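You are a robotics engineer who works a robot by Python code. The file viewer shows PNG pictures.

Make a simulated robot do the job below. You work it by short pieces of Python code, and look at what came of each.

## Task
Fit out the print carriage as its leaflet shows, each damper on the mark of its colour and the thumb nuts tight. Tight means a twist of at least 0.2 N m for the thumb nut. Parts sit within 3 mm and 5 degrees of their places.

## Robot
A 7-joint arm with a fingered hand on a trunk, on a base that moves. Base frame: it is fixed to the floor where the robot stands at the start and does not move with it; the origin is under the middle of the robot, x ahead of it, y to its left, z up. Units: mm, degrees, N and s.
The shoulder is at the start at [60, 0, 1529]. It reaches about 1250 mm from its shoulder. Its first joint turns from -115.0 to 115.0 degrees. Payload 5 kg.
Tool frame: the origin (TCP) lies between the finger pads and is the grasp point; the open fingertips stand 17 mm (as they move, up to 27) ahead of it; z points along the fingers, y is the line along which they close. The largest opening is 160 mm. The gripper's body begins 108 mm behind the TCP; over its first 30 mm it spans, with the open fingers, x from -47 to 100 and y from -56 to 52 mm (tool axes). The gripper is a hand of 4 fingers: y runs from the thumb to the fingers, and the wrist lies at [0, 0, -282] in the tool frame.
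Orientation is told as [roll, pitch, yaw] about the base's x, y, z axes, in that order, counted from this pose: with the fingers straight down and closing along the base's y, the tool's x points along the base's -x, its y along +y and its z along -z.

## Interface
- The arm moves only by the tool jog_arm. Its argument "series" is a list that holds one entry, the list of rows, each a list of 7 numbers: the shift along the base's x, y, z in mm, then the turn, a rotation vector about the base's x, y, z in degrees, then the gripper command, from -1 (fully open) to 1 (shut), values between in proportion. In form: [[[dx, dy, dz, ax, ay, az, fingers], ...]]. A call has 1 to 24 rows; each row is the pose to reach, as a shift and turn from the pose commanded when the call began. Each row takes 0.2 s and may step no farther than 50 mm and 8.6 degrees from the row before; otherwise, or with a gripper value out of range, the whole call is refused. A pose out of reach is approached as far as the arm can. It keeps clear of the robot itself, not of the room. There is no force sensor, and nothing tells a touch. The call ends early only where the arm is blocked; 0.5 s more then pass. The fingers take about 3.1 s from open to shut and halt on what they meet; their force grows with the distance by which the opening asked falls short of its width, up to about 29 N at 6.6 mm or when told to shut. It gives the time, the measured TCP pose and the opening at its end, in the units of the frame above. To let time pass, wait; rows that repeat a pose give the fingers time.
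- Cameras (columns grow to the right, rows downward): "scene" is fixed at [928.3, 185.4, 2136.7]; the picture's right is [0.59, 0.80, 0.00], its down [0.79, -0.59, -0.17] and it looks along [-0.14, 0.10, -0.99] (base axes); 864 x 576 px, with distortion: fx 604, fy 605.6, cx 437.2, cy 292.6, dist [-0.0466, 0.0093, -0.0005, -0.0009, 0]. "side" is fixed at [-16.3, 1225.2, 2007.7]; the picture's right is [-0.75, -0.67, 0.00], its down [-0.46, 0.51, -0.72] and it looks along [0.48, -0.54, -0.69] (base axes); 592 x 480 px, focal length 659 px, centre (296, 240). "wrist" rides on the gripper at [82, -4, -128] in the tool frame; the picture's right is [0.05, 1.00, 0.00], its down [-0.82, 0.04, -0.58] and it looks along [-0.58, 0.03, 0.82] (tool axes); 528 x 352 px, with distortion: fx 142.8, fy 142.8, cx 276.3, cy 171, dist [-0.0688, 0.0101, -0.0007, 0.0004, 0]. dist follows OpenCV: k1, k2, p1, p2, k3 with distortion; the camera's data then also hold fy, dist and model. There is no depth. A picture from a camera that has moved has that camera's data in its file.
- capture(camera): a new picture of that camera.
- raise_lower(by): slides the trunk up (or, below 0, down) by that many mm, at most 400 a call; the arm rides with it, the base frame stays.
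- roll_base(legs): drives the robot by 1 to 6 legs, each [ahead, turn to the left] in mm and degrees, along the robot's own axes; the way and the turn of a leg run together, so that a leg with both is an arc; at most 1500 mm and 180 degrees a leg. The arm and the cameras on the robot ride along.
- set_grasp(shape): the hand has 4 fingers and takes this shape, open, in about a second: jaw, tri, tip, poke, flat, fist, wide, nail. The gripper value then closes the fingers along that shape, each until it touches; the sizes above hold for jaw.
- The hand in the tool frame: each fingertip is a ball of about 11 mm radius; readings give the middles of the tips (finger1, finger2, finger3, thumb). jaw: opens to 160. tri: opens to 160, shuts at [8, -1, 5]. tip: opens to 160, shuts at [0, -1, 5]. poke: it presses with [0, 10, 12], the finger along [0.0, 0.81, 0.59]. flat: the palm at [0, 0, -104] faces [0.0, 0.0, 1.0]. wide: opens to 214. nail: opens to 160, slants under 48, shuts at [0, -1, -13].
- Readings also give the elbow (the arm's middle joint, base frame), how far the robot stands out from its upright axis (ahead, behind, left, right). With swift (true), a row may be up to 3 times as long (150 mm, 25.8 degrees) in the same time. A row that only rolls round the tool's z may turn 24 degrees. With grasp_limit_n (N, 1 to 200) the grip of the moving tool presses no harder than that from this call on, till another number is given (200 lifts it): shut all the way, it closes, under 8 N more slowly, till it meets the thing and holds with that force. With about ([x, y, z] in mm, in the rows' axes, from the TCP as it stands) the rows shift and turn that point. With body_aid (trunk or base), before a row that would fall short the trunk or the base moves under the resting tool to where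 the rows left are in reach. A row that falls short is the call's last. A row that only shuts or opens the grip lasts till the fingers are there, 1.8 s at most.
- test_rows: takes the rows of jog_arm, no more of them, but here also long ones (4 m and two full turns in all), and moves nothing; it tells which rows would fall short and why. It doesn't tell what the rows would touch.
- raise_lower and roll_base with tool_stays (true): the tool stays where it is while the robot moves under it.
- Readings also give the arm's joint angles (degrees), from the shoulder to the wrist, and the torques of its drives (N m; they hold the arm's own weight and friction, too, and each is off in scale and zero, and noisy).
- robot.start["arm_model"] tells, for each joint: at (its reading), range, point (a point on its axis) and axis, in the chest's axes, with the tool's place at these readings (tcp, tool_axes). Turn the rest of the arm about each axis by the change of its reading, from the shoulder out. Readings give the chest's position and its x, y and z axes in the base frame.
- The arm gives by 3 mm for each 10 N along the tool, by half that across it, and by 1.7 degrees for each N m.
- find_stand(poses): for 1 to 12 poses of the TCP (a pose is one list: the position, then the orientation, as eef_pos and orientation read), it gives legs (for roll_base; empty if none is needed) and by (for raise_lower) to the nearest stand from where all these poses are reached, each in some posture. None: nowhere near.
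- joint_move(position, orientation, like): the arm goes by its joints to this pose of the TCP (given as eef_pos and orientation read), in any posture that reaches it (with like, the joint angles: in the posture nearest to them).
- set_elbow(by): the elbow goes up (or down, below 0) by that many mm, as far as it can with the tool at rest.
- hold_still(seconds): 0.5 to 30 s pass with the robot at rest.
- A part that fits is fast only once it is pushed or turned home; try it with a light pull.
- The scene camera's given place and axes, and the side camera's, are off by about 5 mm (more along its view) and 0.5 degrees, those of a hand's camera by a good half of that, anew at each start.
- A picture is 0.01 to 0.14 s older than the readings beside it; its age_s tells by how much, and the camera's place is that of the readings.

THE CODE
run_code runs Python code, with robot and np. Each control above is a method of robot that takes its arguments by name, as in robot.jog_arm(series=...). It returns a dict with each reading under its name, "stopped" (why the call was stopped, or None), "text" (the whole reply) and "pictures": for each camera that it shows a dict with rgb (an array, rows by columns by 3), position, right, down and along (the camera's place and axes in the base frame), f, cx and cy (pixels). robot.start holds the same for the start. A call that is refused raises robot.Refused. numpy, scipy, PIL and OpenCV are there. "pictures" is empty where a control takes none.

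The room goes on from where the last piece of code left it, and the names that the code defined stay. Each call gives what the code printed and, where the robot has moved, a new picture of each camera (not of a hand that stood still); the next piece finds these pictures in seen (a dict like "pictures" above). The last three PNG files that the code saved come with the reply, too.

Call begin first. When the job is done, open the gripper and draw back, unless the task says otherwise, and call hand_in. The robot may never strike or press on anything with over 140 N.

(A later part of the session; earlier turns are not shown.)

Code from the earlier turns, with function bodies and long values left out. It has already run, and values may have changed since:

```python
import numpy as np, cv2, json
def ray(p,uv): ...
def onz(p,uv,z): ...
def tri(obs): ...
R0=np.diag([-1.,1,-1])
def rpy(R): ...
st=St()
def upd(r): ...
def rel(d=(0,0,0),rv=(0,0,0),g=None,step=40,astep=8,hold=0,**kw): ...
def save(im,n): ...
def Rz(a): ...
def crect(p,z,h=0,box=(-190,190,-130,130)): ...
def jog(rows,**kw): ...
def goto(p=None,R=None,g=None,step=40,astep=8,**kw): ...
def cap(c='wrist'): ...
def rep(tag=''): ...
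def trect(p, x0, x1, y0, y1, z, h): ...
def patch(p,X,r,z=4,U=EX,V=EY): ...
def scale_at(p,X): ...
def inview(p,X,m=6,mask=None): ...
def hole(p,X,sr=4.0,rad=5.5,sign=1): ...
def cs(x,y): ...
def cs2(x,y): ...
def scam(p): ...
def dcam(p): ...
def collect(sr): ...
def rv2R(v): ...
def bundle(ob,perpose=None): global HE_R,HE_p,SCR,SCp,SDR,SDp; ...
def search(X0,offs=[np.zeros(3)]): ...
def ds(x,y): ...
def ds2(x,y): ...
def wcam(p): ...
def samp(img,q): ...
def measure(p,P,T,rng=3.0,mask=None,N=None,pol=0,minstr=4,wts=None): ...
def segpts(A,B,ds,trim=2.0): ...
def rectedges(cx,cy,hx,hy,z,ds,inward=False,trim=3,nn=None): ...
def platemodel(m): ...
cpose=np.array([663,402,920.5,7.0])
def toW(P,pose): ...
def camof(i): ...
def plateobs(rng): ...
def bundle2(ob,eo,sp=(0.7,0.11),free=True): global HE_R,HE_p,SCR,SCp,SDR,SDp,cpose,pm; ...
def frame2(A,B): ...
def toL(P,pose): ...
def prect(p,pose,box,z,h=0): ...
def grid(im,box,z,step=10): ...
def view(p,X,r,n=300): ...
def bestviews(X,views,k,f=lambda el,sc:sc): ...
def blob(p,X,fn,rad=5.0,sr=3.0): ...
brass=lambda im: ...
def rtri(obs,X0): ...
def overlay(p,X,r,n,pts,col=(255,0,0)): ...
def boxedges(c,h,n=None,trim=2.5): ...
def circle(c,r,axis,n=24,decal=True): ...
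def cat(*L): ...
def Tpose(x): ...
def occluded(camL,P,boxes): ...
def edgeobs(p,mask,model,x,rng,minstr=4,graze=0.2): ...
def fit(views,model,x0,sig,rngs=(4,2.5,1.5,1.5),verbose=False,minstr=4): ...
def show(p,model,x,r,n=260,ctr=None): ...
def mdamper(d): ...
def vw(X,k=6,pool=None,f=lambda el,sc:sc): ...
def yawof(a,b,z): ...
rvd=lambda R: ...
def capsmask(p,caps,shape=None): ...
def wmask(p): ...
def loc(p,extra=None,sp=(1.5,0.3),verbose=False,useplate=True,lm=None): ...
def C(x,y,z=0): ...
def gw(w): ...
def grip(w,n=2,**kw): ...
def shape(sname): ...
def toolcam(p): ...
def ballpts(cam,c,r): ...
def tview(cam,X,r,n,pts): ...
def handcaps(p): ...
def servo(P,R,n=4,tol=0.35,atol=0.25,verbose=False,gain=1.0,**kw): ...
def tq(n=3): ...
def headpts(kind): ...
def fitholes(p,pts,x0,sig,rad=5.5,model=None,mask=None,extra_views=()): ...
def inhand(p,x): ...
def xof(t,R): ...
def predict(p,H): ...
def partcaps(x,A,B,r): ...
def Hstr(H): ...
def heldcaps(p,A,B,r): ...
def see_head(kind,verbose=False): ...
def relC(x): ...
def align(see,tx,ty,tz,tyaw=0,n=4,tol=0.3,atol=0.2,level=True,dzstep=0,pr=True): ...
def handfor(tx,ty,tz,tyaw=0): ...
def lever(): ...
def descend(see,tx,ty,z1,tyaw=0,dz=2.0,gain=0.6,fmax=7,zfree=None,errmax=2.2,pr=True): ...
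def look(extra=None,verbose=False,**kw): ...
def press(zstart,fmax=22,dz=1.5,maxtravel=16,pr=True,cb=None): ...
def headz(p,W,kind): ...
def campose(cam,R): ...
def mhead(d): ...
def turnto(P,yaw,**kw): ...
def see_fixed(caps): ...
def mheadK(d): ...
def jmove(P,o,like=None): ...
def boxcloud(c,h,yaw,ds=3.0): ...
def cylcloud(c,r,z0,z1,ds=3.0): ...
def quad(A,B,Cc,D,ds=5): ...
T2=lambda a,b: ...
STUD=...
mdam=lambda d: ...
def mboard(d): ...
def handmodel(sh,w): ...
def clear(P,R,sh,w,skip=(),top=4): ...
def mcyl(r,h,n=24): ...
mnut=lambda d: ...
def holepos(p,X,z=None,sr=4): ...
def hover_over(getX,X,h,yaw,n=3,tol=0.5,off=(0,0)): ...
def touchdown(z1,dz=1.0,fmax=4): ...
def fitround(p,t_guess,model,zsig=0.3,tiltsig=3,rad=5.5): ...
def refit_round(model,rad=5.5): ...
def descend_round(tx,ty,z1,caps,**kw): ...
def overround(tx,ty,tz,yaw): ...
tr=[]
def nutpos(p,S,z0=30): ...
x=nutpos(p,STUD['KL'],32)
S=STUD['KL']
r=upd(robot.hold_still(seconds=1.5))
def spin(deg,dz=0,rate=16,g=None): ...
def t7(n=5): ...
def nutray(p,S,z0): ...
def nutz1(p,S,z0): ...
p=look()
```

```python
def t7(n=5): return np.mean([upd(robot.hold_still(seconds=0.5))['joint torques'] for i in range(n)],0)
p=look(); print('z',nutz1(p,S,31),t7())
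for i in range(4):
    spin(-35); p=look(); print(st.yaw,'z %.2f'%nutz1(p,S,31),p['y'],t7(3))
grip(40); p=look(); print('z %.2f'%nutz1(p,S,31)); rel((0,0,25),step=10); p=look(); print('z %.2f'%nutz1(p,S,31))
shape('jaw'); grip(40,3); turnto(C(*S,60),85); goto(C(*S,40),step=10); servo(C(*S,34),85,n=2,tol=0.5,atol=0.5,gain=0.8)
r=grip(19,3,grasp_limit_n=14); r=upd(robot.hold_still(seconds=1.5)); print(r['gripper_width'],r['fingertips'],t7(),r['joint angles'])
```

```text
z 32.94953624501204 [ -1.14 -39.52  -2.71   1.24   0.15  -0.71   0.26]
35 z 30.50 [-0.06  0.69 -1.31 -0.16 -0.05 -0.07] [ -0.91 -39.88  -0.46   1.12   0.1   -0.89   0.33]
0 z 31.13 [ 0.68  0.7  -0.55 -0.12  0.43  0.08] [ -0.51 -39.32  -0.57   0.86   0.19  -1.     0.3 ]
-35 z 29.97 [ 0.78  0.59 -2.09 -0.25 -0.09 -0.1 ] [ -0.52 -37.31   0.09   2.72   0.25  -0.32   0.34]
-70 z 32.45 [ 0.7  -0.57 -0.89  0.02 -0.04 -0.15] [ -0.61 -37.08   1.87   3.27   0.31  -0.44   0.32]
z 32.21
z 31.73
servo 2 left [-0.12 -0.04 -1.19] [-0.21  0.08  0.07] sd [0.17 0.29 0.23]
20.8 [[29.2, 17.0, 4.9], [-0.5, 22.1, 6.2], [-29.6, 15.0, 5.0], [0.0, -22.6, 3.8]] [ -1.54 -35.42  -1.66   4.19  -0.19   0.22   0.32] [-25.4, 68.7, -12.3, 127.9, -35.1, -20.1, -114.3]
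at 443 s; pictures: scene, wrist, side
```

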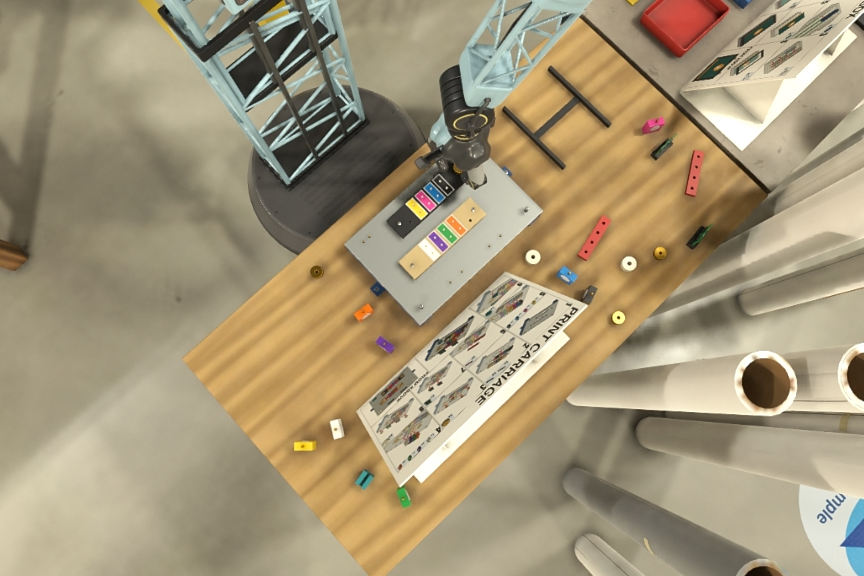

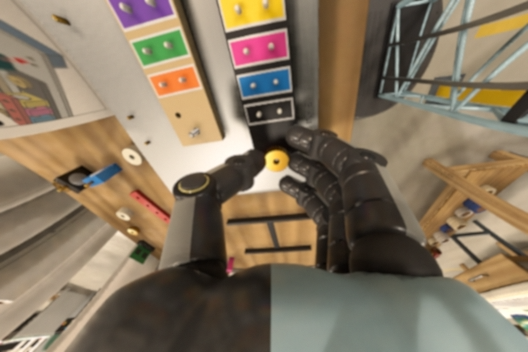

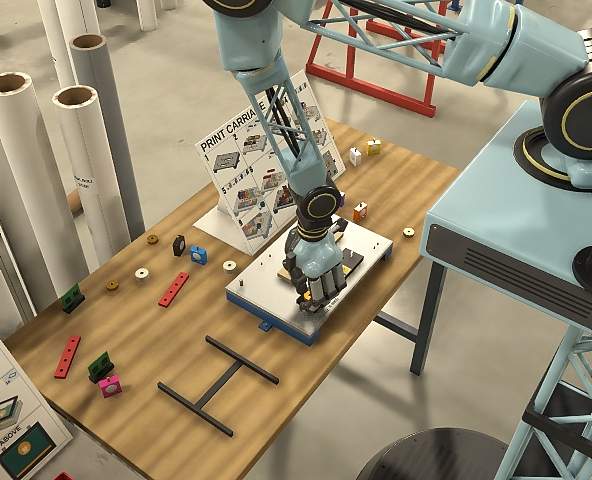

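```python
def nutz2(obs):
    X,e=tri(obs); return toL(X,cpose)
for i in range(8):
    spin(-40); r=st.r; print(st.yaw,r['joint torques'],r['joint angles'][6],r['gripper_width'],st.err[:3],st.err[5])
grip(40); rel((0,0,22),step=10); o=[]
for yw in(-235,-145,-55,35):
    turnto(C(*S,56),yw,astep=20); p=look(); o.append(nutray(p,S,30)); print(yw,'z %.2f'%nutz1(p,S,30),p['locsd'][:3])
print(nutz2(o))
```

```text
45 [-1.64, -35.97, 0.84, 4.38, -0.21, 0.3, 0.28] -95.4 20.8 [ 2.07 -0.87  1.02] -0.04347491516875557
5 [-2.71, -37.03, 3.41, 3.1, -0.25, 0.15, 0.25] -77.2 20.5 [1.37 0.23 0.12] -0.1437080002374418
-35 [-2.07, -37.48, 3.77, 1.88, -0.15, -0.31, 0.34] -57.5 19.7 [-0.83 -0.17  0.62] 0.057979610241932884
-75 [-1.0, -37.69, 4.19, 1.43, -0.09, -0.19, 0.27] -39.3 19.2 [-1.13 -0.27 -0.18] -0.14199166790385112
-115 [-1.22, -37.52, 5.47, 3.33, 0.43, -0.29, 0.31] -19.1 19.1 [-1.23  0.03 -0.28] -0.24264140782665633
-155 [-2.3, -34.68, 8.83, 4.54, 0.28, 0.0, 0.33] 7.0 19.2 [-0.73  0.03 -0.08] 0.05792275053762114
-195 [-1.24, -34.66, 10.93, 4.78, 0.04, -0.28, 0.28] 38.1 20.1 [-0.83 -0.37 -0.28] -0.14300795894899465
-235 [-2.01, -34.09, 12.29, 5.91, 0.21, -0.17, 0.25] 70.6 18.3 [ 0.27  0.03 -1.28] -0.04204879446259696
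-235 z 29.10 [0.1  0.14 0.14]
-145 z 30.42 [0.22 0.15 0.25]
-55 z 28.83 [0.23 0.12 0.66]
35 z 32.01 [0.59 0.66 0.3 ]
[-64.91 105.18  30.1 ]
at 460 s; pictures: scene, wrist, side
```

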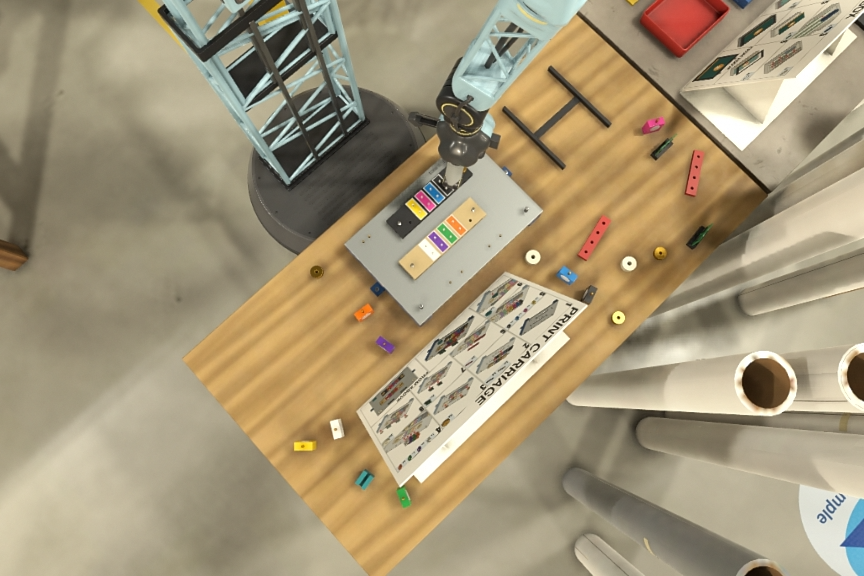

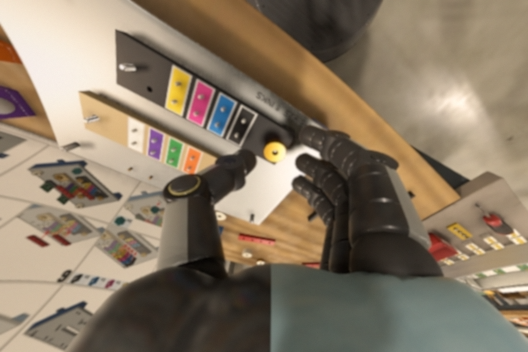

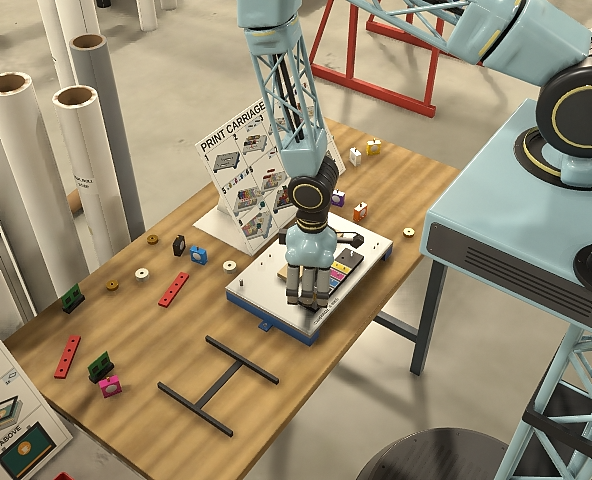

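```python
def regrip(S,yaw,z=33.6,force=14,ask=19):
    turnto(C(*S,46),yaw,astep=22); goto(C(*S,38),step=8)
    for i in range(2):
        p=look(); e=C(*S,z+(2 if i==0 else 0))-p['vp']; e[:2]*=0.8; assert np.linalg.norm(e)<9; rel(e)
    b=t7(2)[6]; grip(ask,3,grasp_limit_n=force); return b
def release(): grip(40); rel((0,0,12),step=8)
def stroke(S,y0=80,y1=-230,base=0.29,thr=0.14,**kw):
    regrip(S,y0,**kw); tr=[]; hit=False; n=int(round((y0-y1)/39))
    for i in range(n):
        spin((y1-y0)/n,rate=13); v=st.r['joint torques'][6]
        if v-base>0.09: v=t7(3)[6]
        tr.append(round(float(v-base),2))
        if v-base>thr: hit=True; break
    print('stroke to',round(st.yaw),tr,'w',st.r['gripper_width'],'q7',st.r['joint angles'][6]); return hit
for k in range(5):
    hit=stroke(S)
    if hit: break
    release()
print(hit); rep()
```

```text
Traceback (most recent call last):
  File "code32", line 10, in turnto
    for i in range(1,n+1): goto(P0+(P-P0)*i/n,y0+(yaw-y0)*i/n,**kw)
                           ~~~~^^^^^^^^^^^^^^^^^^^^^^^^^^^^^^^^^^^^
  File "code11", line 17, in goto
    r=rel(p-st.cp,Rot.from_matrix(R@st.cR.T).as_rotvec(degrees=True),g,step,astep,**kw)
  File "code4", line 27, in rel
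    r=jog(rows,**kw)
  File "code11", line 5, in jog
    r=robot.jog_arm(series=[rows],**kw); st.g=rows[-1][6]; upd(r)
Refused: row 1 steps farther than a row can; nothing moved
at 460 s; pictures: scene, wrist, side
```

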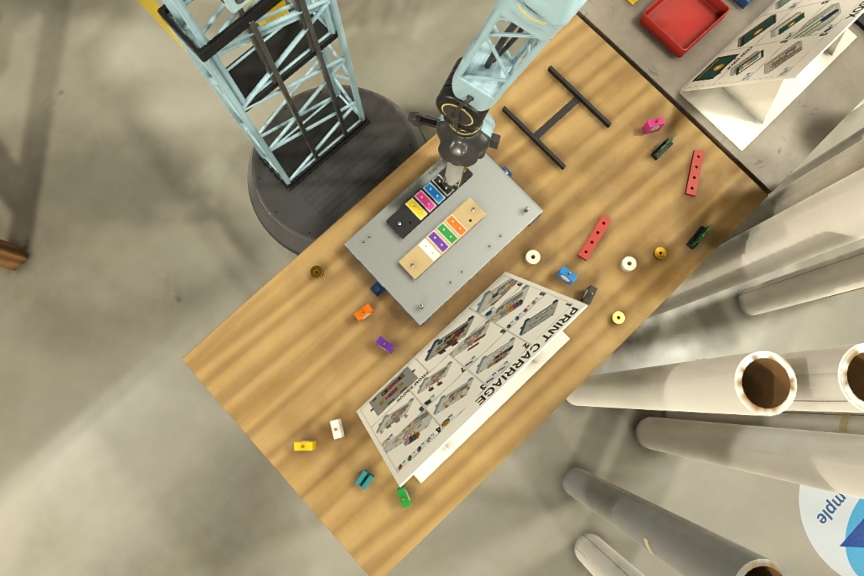

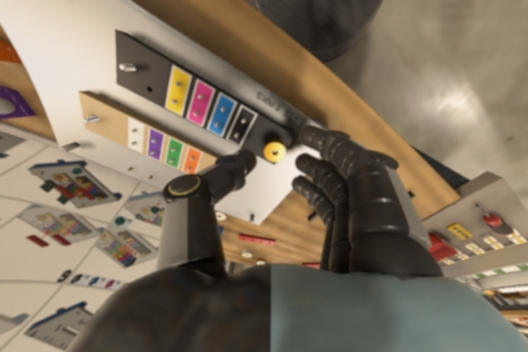

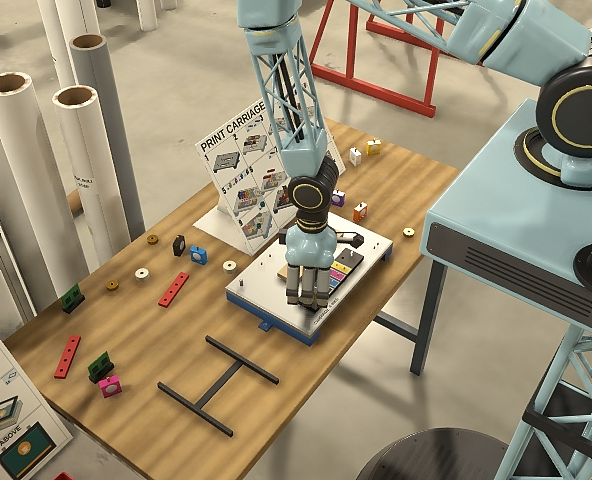

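```python
def regrip(S,yaw,z=33.6,force=14,ask=19):
    goto(C(*S,50),st.yaw,step=10)
    if abs(yaw-st.yaw)>0.5: spin(yaw-st.yaw,rate=20)
    goto(C(*S,38),step=8)
    for i in range(2):
        p=look(); e=C(*S,z+(2 if i==0 else 0))-p['vp']; e[:2]*=0.8; assert np.linalg.norm(e)<9; rel(e)
    b=t7(2)[6]; grip(ask,3,grasp_limit_n=force); return b
for k in range(5):
    hit=stroke(S)
    if hit: break
    release()
print(hit); rep()
```

```text
stroke to -230 [0.05, 0.03, 0.0, -0.04, 0.08, -0.04, 0.0, -0.02] w 19.2 q7 63.3
stroke to -230 [0.05, -0.04, 0.01, 0.02, -0.04, -0.06, -0.18, -0.03] w 20.6 q7 62.3
stroke to -230 [0.01, 0.06, 0.04, 0.03, 0.01, 0.03, -0.02, 0.05] w 20.0 q7 60.2
stroke to -230 [0.06, 0.03, -0.05, 0.06, 0.01, -0.01, 0.04, 0.08] w 19.5 q7 57.4
stroke to -230 [0.04, 0.04, 0.03, 0.08, 0.07, 0.04, 0.04, 0.06] w 20.8 q7 55.7
False
 t 570.1 cmd [587.89 502.21 964.39] [  0.   0. 130.] err [ 0.41 -0.31 -0.99  0.21 -0.09  0.1 ] w 39.7 q [48.0, 99.5, 53.1, 128.3, 57.7, -68.5, 55.9]
at 570 s; pictures: scene, wrist, side
```

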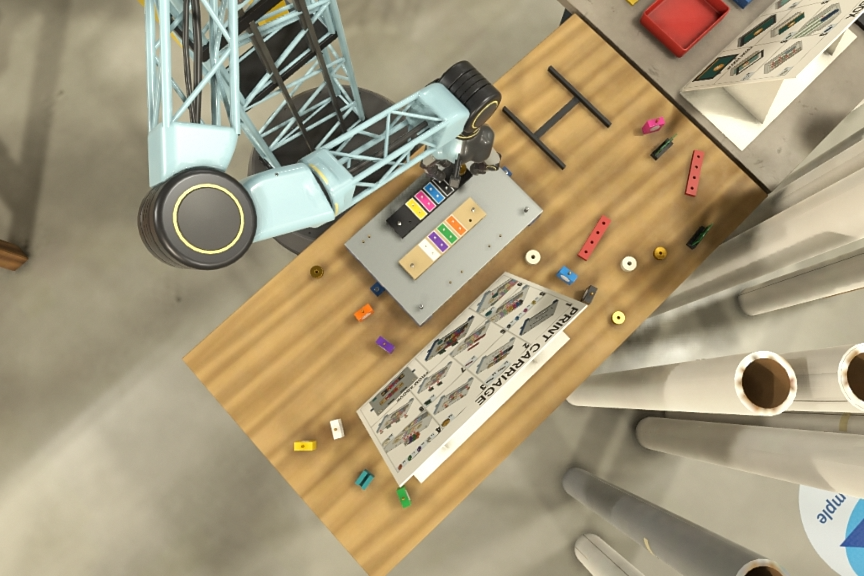

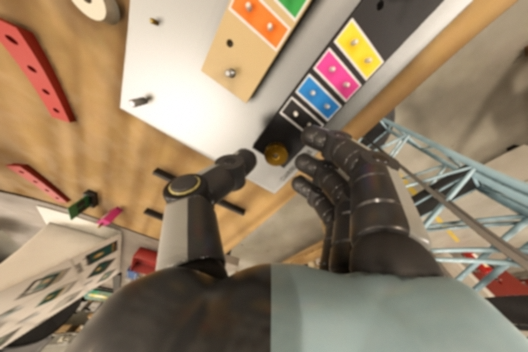

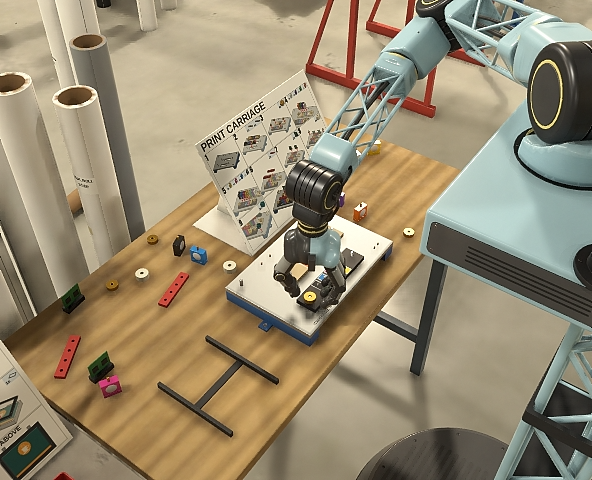

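```python
print(st.r['elbow'])
def nutz_all(S,z0=27):
    p=look(); obs=[nutray(p,S,z0)]; out=[nutz1(p,S,z0)]
    d=dcam(cap('side')); uv,pk=hole(d,C(*S,z0),4,5.0)
    if uv is not None:
        r_=ray(d,uv)[0]; t=(C(*S)[:2]-d['position'][:2])@r_[:2]/(r_[:2]@r_[:2]); out.append((d['position']+t*r_)[2]-cpose[2]); out.append(pk)
    return p,d,np.array(out)
p,d,o=nutz_all(S); print(o)
x=np.r_[C(*S,26.2),0,0,0]
save(np.hstack([show(wcam(p),mnut,x,35,450),show(d,mnut,x,35,450)]),'a.png')
rel((0,0,20)); r=upd(robot.set_elbow(by=400)); rep(); print(r['elbow'])
```

```text
[597.9, 77.4, 1433.7]
[ 27.12  28.6  211.29]
 t 574.4 cmd [587.89 502.21 984.39] [  0.   0. 130.] err [ 0.31  1.69 -0.69 -0.08 -0.06  0.1 ] w 39.3 q [-2.5, 64.1, 9.0, 130.1, 30.8, -16.0, 122.8]
[669.2, 454.0, 1717.2]
at 574 s; pictures: scene, wrist, side, a.png
```

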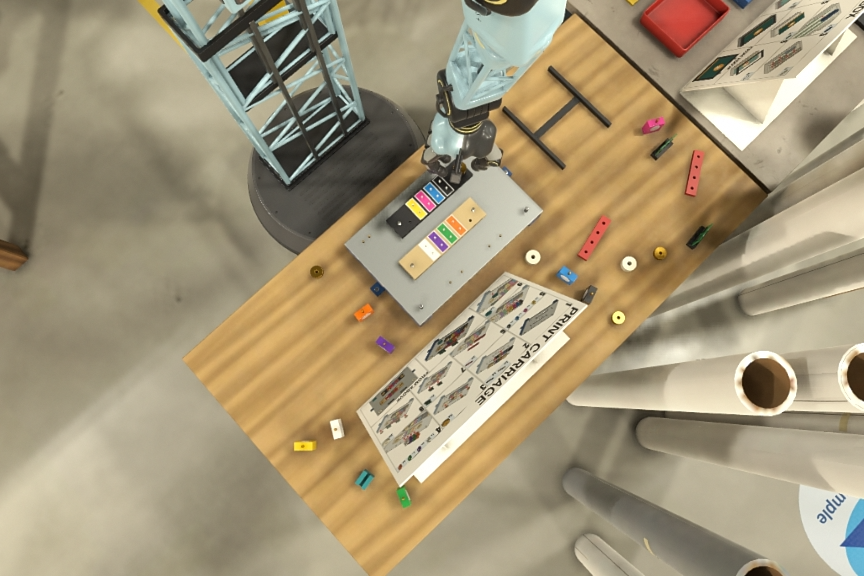

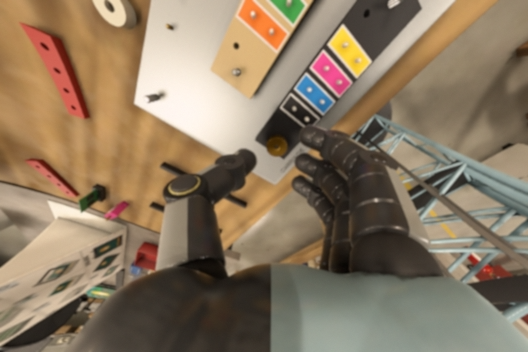

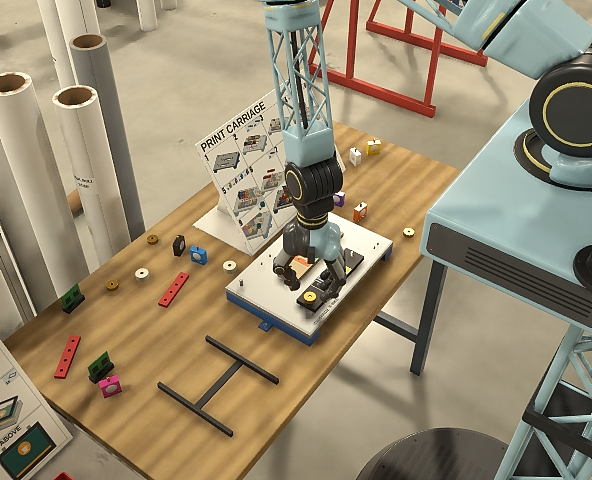

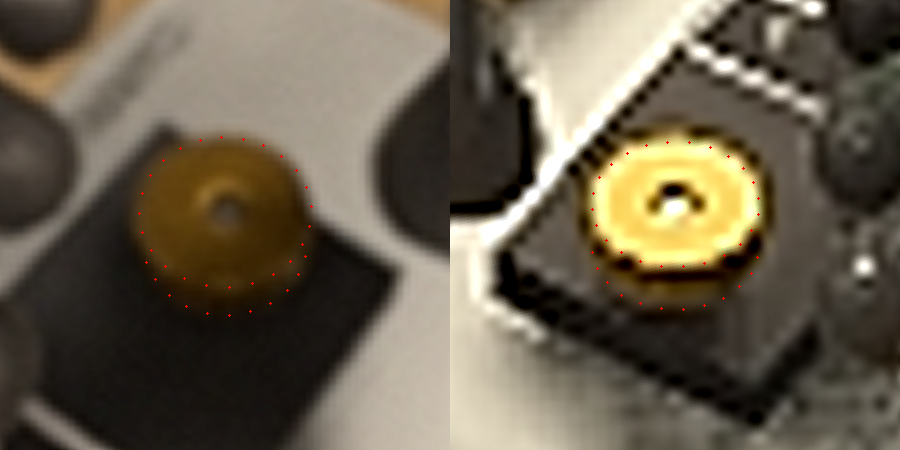

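```python
b=regrip(S,60,z=33.3,force=24,ask=17); print('base',b,st.r['gripper_width'],st.r['fingertips'],t7(4))
for i in range(14):
    spin(-20,rate=10); v=t7(3); p=look(); print(round(st.yaw),'t7 %.2f'%(v[6]-0.29),v[:6],'twist %.2f'%p['y'][5],'z %.1f'%(p['vp'][2]-cpose[2]),st.r['gripper_width'])
    if v[6]-0.29>0.4: break
print(st.r['fingertips'])
```

```text
base 0.32999999999999996 18.3 [[29.8, 12.0, 3.9], [0.4, 22.7, 7.1], [-30.3, 12.4, 4.2], [0.6, -21.9, 3.3]] [ -2.25 -35.31  -8.45   4.55  -0.34  -1.08   0.26]
40 t7 0.20 [ -2.   -34.84  -7.23   5.36  -0.42  -0.88] twist 0.18 z 33.1 19.1
20 t7 0.15 [ -2.96 -36.84  -5.41   3.12  -0.27  -1.7 ] twist 0.15 z 34.7 19.1
0 t7 -0.03 [ -1.81 -38.06  -6.95   1.31   0.32  -1.04] twist -0.05 z 33.7 18.7
-20 t7 0.18 [ -2.09 -36.39  -3.76   2.98  -0.09  -1.12] twist 0.24 z 32.9 19.0
-40 t7 0.06 [  0.61 -36.89  -7.58   0.96   0.72   0.3 ] twist 0.15 z 32.7 19.2
-60 t7 0.08 [ -1.66 -37.38  -2.71   2.4    0.05  -0.69] twist 0.23 z 33.0 18.7
-80 t7 0.06 [ -1.74 -35.74  -1.67   2.25   0.04  -0.46] twist 0.31 z 33.2 18.1
-100 t7 0.08 [ -1.71 -37.47  -0.84   2.39   0.02  -0.49] twist 0.61 z 33.2 17.5
-120 t7 0.05 [ -2.26 -38.83   1.06  -0.67   0.03  -1.66] twist -0.09 z 33.0 18.4
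-140 t7 0.05 [ -1.03 -39.48  -0.56  -0.4    0.22  -1.29] twist 0.03 z 33.9 18.4
-160 t7 0.14 [ -1.03 -39.65   0.35  -1.54   0.24  -1.79] twist -0.10 z 33.0 19.1
-180 t7 0.01 [  0.39 -38.99  -1.07  -1.13   0.36  -1.78] twist 0.09 z 33.5 18.4
-200 t7 0.11 [  0.54 -37.52  -0.25   1.6    0.43  -0.88] twist 0.11 z 33.8 18.4
-220 t7 0.11 [  1.29 -36.99  -1.44   1.83   0.63  -1.43] twist -0.01 z 34.6 18.2
[[29.9, 14.4, 5.8], [-0.3, 20.6, 5.6], [-29.9, 16.0, 5.0], [0.0, -21.7, 3.6]]
at 619 s; pictures: scene, wrist, side
```

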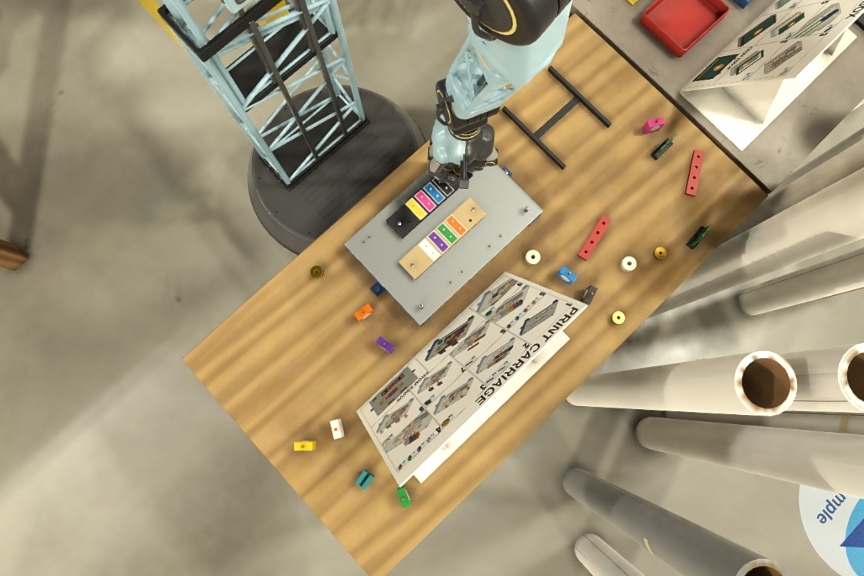

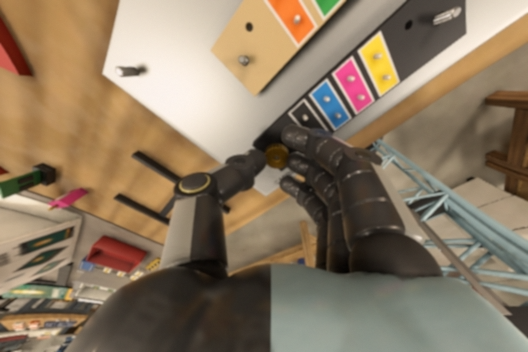

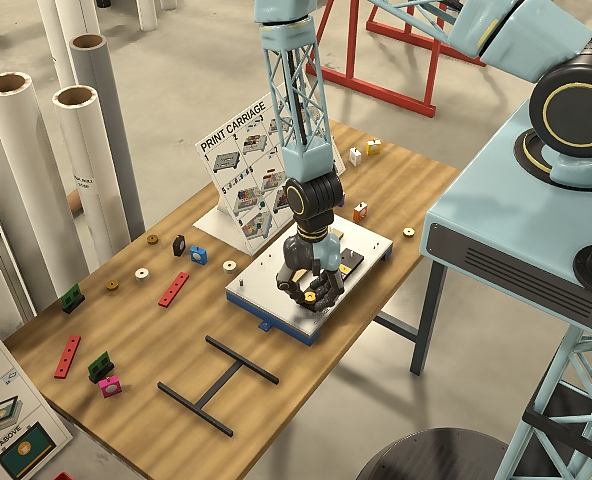

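```python
release(); rel((0,0,12)); upd(robot.set_elbow(by=300)); shape('tip'); grip(40,3)
b=regrip(S,75,z=33.3,force=25,ask=0); print('base',b,st.r['gripper_width'],st.r['fingertips'],t7(4),st.r['gripper_width'],st.r['fingertips'])
for i in range(14):
    spin(-8,rate=8); v0=st.r['joint torques'][6]; v=t7(2); p=look(); print(round(st.yaw),'t7 %.2f %.2f'%(v0-0.29,v[6]-0.29),v[:6],'twist %.2f'%p['y'][5],'z %.1f'%(p['vp'][2]-cpose[2]),st.r['gripper_width'],st.r['fingertips'][1],st.r['fingertips'][3])
    if v[6]-0.29>0.42: break
```

```text
base 0.315 22.3 [[29.7, 101.7, 0.5], [0.6, 18.7, 5.6], [-30.0, 100.8, 0.3], [0.0, -22.8, 2.3]] [ -1.3  -34.97 -10.32   5.14  -0.11  -0.65   0.34] 22.3 [[30.0, 94.4, 4.3], [0.6, 18.7, 5.6], [-30.2, 93.6, 4.0], [0.0, -22.8, 2.3]]
67 t7 0.00 0.17 [ -1.6  -35.98 -10.39   4.5    0.18  -0.83] twist 0.03 z 31.8 22.2 [0.6, 18.7, 5.6] [0.0, -22.8, 2.3]
59 t7 0.26 0.16 [ -1.71 -36.66 -10.18   3.85   0.29  -0.9 ] twist 0.20 z 32.1 22.2 [0.6, 18.7, 5.6] [0.0, -22.8, 2.3]
51 t7 -0.02 0.21 [ -1.42 -36.01  -9.16   3.38   0.15  -0.91] twist 0.26 z 31.5 22.2 [0.6, 18.7, 5.6] [0.0, -22.8, 2.3]
43 t7 0.34 0.24 [ -1.58 -36.16  -8.15   3.48   0.24  -0.96] twist 0.30 z 31.0 22.2 [0.6, 18.7, 5.6] [0.0, -22.8, 2.3]
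35 t7 0.27 0.34 [ -1.02 -34.61  -7.72   5.35  -0.21  -0.32] twist 0.39 z 31.2 22.2 [-0.7, 18.7, 6.0] [0.0, -22.8, 2.3]
27 t7 0.39 0.34 [ -1.35 -35.77  -7.71   3.42   0.2   -0.84] twist 0.95 z 32.7 22.3 [0.5, 19.5, 5.2] [0.0, -22.8, 2.3]
19 t7 0.18 0.32 [ -0.56 -35.62  -7.5    3.99   0.23  -0.61] twist 0.80 z 33.0 22.3 [-0.2, 18.8, 4.4] [0.0, -22.8, 2.3]
11 t7 0.45 0.40 [  0.12 -35.33  -9.03   3.94   0.43   0.15] twist 0.81 z 32.1 22.5 [0.6, 19.7, 5.8] [0.0, -22.8, 2.3]
3 t7 0.40 0.45 [ -1.18 -37.33  -6.98   2.2    0.58  -0.63] twist 0.69 z 32.1 22.6 [0.6, 19.7, 5.8] [0.0, -22.8, 2.3]
at 653 s; pictures: scene, wrist, side
```

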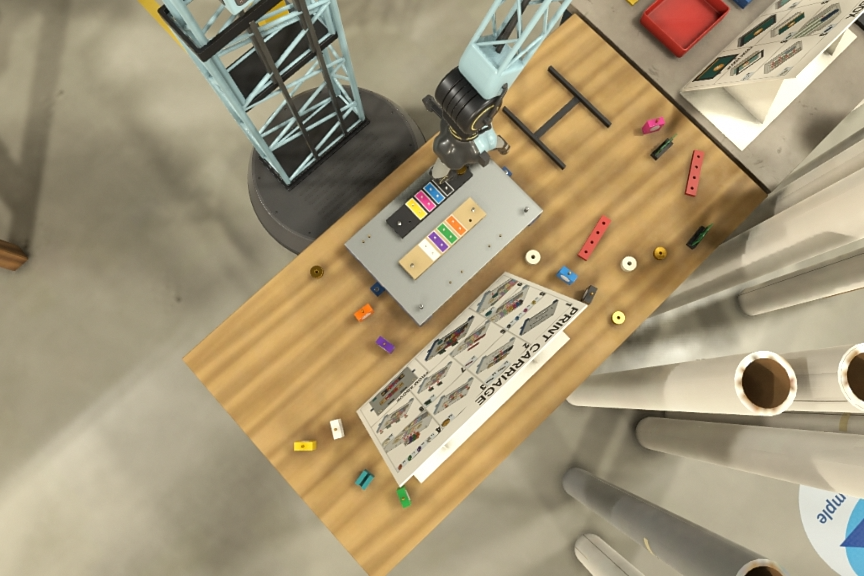

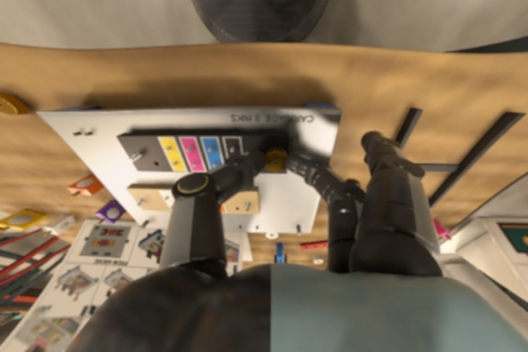

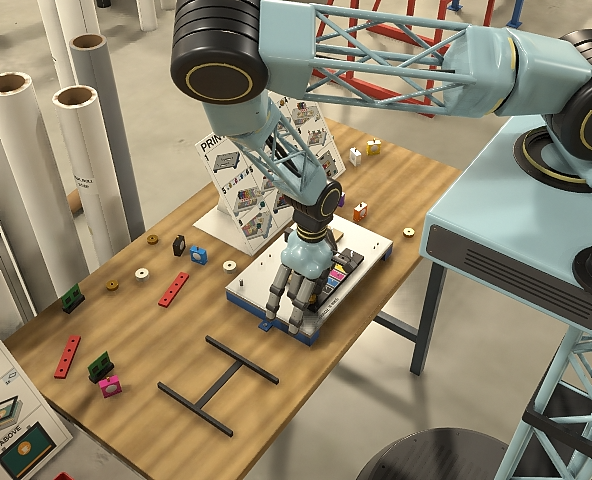

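```python
def tighten(S,y0,y1,z=34.0,force=25,stop=0.42,step=6):
    b=regrip(S,y0,z=z,force=force,ask=0); t7(2); tr=[]; tw0=look()['y'][5]; v=0
    while st.yaw-step>=y1-0.01:
        spin(-step,rate=8); v=(st.r['joint torques'][6]+3*t7(3)[6])/4-0.29; p=look()
        tr.append((round(st.yaw),round(float(v),2),round(float(p['y'][5]-tw0),2),round(float(p['vp'][2]-cpose[2]),1)))
        if v>stop: break
    print('tighten base %.2f'%b,tr,st.r['gripper_width']); return v>stop
release(); rel((0,0,8)); upd(robot.set_elbow(by=300))
print(tighten(S,50,14,z=34.5))
release(); rel((0,0,25)); rep()
```

```text
tighten base 0.31 [(44, 0.11, 0.16, 34.9), (38, 0.03, 0.49, 35.2), (32, 0.02, 0.14, 35.3), (26, 0.04, 0.56, 36.1), (20, 0.05, 0.58, 36.1), (14, 0.12, 0.44, 36.0)] 22.8
False
 t 681.4 cmd [589.26 502.17 990.35] [ 0.  0. 14.] err [-0.26 -0.07  0.45  0.15 -0.17 -0.1 ] w 41.7 q [-21.5, 63.3, -9.3, 130.6, -31.5, -16.2, -49.9]
at 681 s; pictures: scene, wrist, side
```

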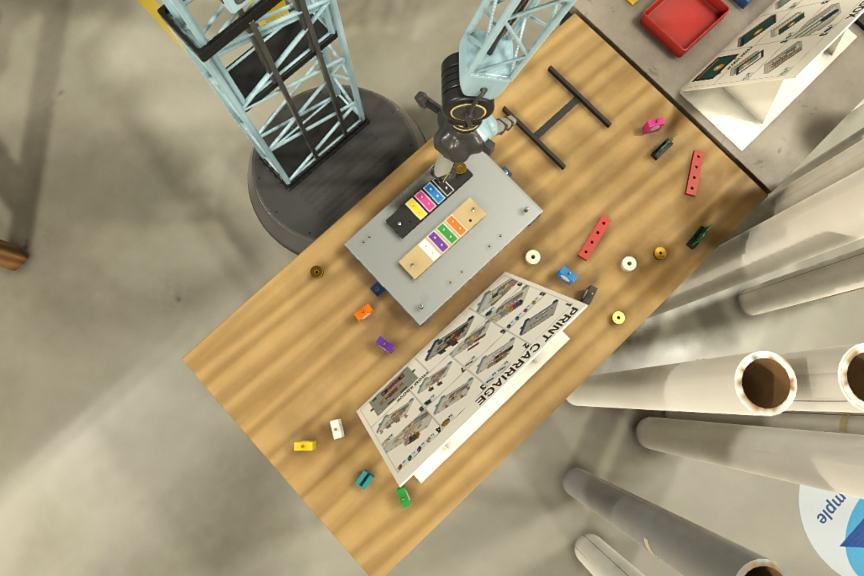

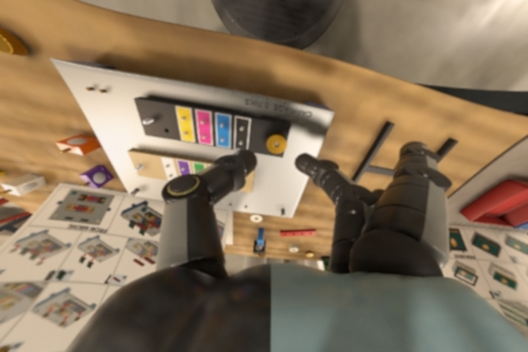

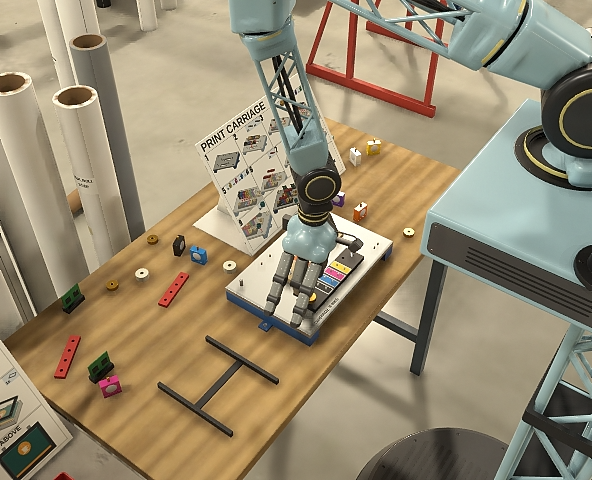

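```python
def regripN(S,yaw,z=11.8,force=25):
    goto(C(*S,45),st.yaw,step=15)
    if abs(yaw-st.yaw)>0.5: spin(yaw-st.yaw,rate=20)
    goto(C(*S,18),step=8)
    for i in range(2):
        p=look(); e=C(*S,z+(2.5 if i==0 else 0))-p['vp']; e[:2]*=0.8; assert np.linalg.norm(e)<9; rel(e)
    b=t7(3); grip(0,3,grasp_limit_n=force); return b
def tightenN(S,y0,y1,z=11.8,force=25,stop=0.42,step=5):
    b=regripN(S,y0,z=z,force=force); b2=t7(3); p=look(); tw0=p['y'][5]; print('open',b,'shut',b2,'z %.1f'%(p['vp'][2]-cpose[2]),st.r['gripper_width'],st.r['fingertips']); tr=[]; v=0
    while st.yaw-step>=y1-0.01:
        spin(-step,rate=8); v=(st.r['joint torques'][6]+3*t7(3)[6])/4-0.29; p=look()
        tr.append((round(st.yaw),round(float(v),2),round(float(p['y'][5]-tw0),2),round(float(p['vp'][2]-cpose[2]),1)))
        if v>stop: break
    print('tighten',tr,st.r['gripper_width'],st.r['fingertips']); return v>stop
shape('nail'); grip(38,3)
print(tightenN(S,85,45))
```

```text
open [ -1.58 -36.98  -5.91   2.88   0.    -0.42   0.32] shut [ -1.2  -38.66  -6.13   2.09   0.14  -0.63   0.22] z 11.6 20.2 [[30.0, 95.3, 3.3], [0.3, 19.7, -11.3], [-29.9, 106.5, -1.1], [0.2, -24.5, -14.5]]
tighten [(80, -0.02, -0.32, 12.1), (75, 0.02, -0.02, 12.0), (70, 0.09, -0.08, 11.8), (65, 0.19, 0.04, 11.7), (60, 0.26, 0.09, 11.3), (55, 0.33, 0.1, 11.2), (50, 0.39, 0.19, 10.9), (45, 0.39, 0.31, 10.6)] 19.0 [[30.0, 95.3, 3.3], [0.1, 19.3, -12.9], [-29.9, 106.5, -1.1], [0.2, -24.4, -14.2]]
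False
at 712 s; pictures: scene, wrist, side
```

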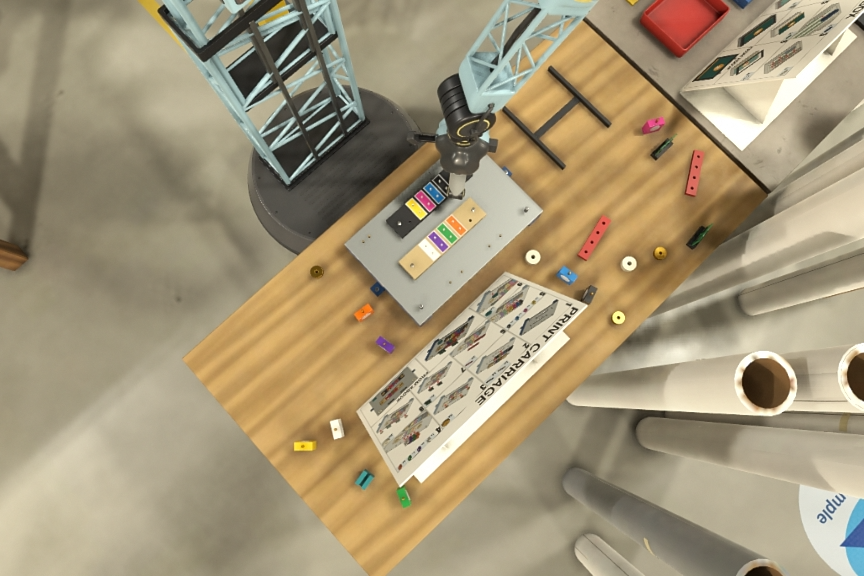

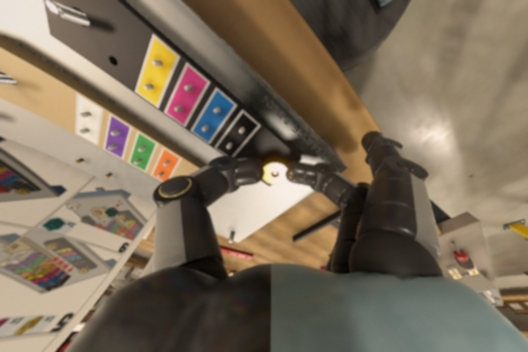

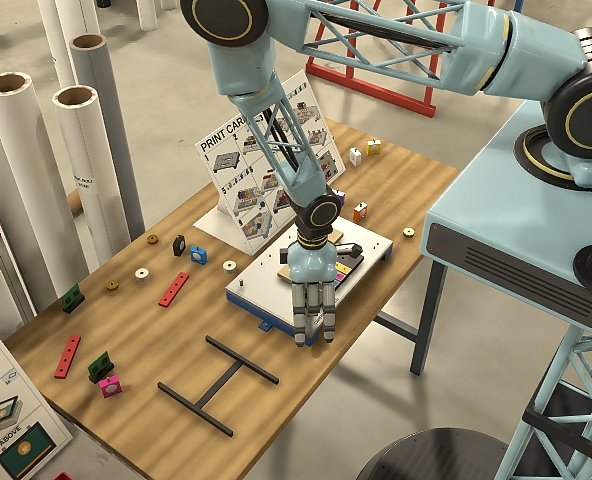

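```python
print('now',t7(8)[6]-0.29)
for d in(2,2,2,2,-2,-2,-2,-2,-3,-3):
    spin(d); v=t7(6); p=look(); print(round(st.yaw),'t7 %.2f'%(v[6]-0.29),v[:6],'twist %.2f'%p['y'][5],'z %.1f'%(p['vp'][2]-cpose[2]),p['y'][:3],st.r['gripper_width'])
x,q=fitround(p,np.array([0,-1,-15.]),mnut,zsig=1); print(R0@x[:3])
save(tview(toolcam(p),np.array([0,0,-15.]),45,900,[]),'a.png')
```

```text
now 0.41750000000000004
47 t7 0.32 [ -0.2  -38.27  -5.32   2.05   0.63  -0.23] twist 0.18 z 10.7 [-0.86  1.35 -0.81] 19.5
49 t7 0.25 [ -1.3  -38.23  -3.54   2.45   0.27  -0.49] twist 0.04 z 10.7 [-0.65  1.77 -0.87] 19.1
51 t7 0.17 [ -0.03 -36.96  -5.88   3.06   0.41   0.24] twist 0.23 z 10.9 [-0.41  1.31 -0.62] 18.8
53 t7 0.07 [ -0.4  -38.1   -5.2    1.68   0.44  -0.31] twist -0.02 z 11.1 [-0.99  1.28 -0.43] 18.7
51 t7 0.18 [ -0.16 -38.24  -5.57   1.39   0.53  -0.23] twist 0.16 z 10.9 [-0.07  1.41 -0.68] 18.8
49 t7 0.24 [ -0.   -38.34  -5.66   1.41   0.65  -0.2 ] twist 0.26 z 10.6 [-0.5   1.54 -0.9 ] 18.8
47 t7 0.28 [ -0.17 -37.74  -5.49   1.09   0.74  -0.28] twist 0.28 z 10.5 [-0.69  1.59 -1.06] 19.0
45 t7 0.34 [ -0.94 -38.17  -3.82   1.52   0.47  -0.72] twist 0.37 z 10.6 [-0.96  1.79 -0.9 ] 19.0
42 t7 0.38 [ -1.58 -39.28  -2.77   0.96   0.48  -1.16] twist 0.41 z 10.5 [-1.38  2.   -1.08] 19.0
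39 t7 0.25 [ -0.79 -40.95  -4.85  -1.69   0.79  -1.46] twist 0.31 z 10.6 [-2.03  0.95 -0.97] 19.0
[ -3.66  -0.78 -16.41]
at 751 s; pictures: scene, wrist, side, a.png
```

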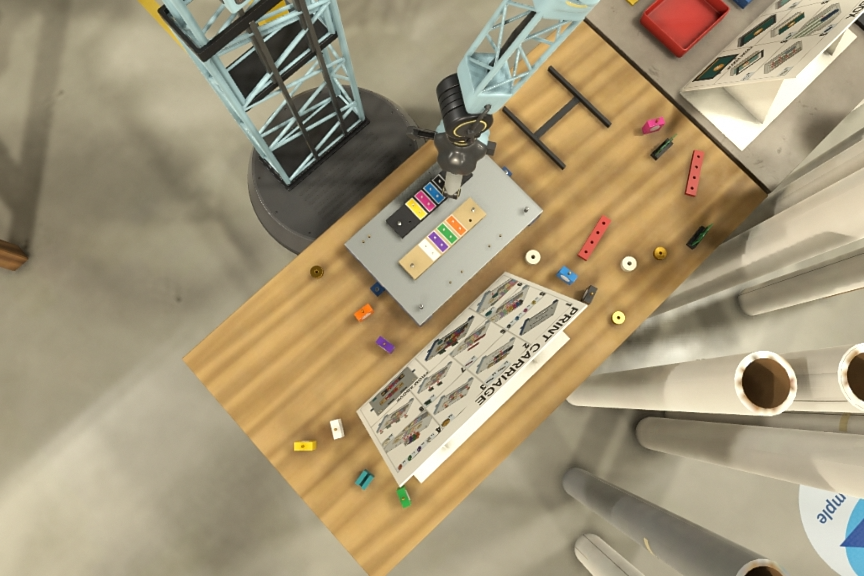

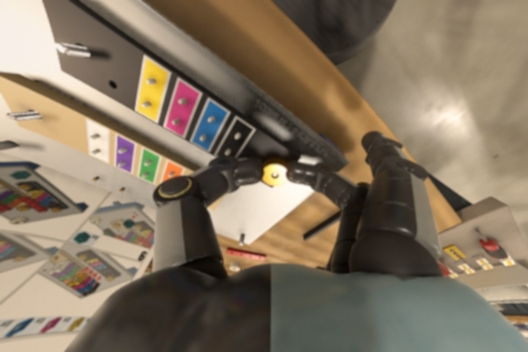

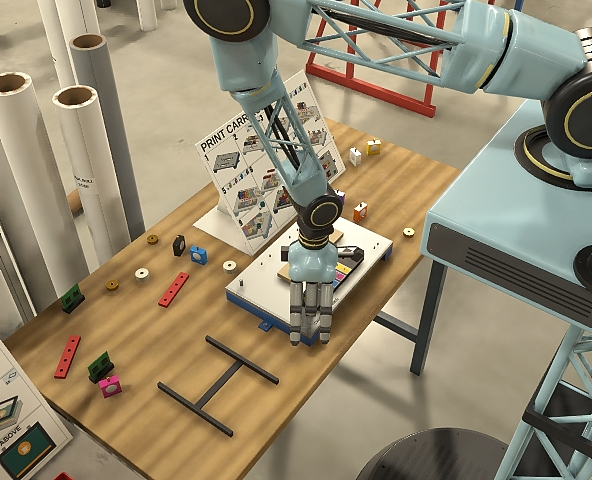

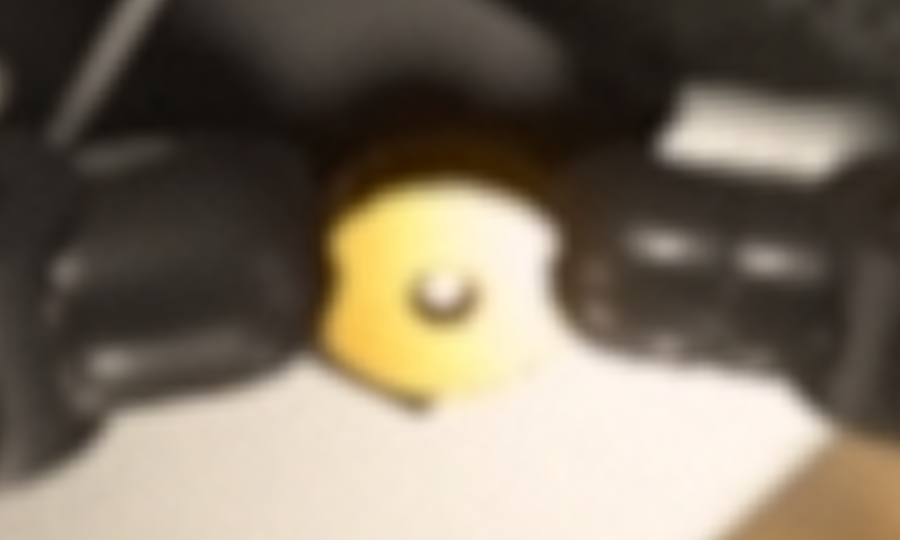

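```python
def releaseN(): grip(38); rel((0,0,25),step=8)
releaseN(); upd(robot.set_elbow(by=200))
print(tightenN(S,75,45,step=3,stop=0.36))
releaseN()
```

```text
open [ -1.5  -37.43  -3.72   2.44   0.02  -0.44   0.3 ] shut [ -0.62 -38.78  -5.65   1.56   0.25  -0.25   0.16] z 11.9 20.3 [[29.9, 95.3, 4.5], [-0.7, 20.1, -13.6], [-30.1, 96.1, 5.2], [-0.4, -23.0, -15.2]]
tighten [(72, -0.11, 0.27, 11.6), (69, 0.01, 0.26, 11.2), (66, 0.09, 0.32, 11.8), (63, 0.14, 0.38, 11.5), (60, 0.18, 0.35, 10.9), (57, 0.22, 0.41, 10.9), (54, 0.24, 0.49, 11.2), (51, 0.32, 0.72, 10.5), (48, 0.42, 0.77, 10.3)] 19.8 [[29.9, 95.3, 4.5], [0.4, 19.1, -12.8], [-30.2, 93.8, 4.7], [-0.4, -23.0, -15.2]]
True
at 786 s; pictures: scene, wrist, side
```

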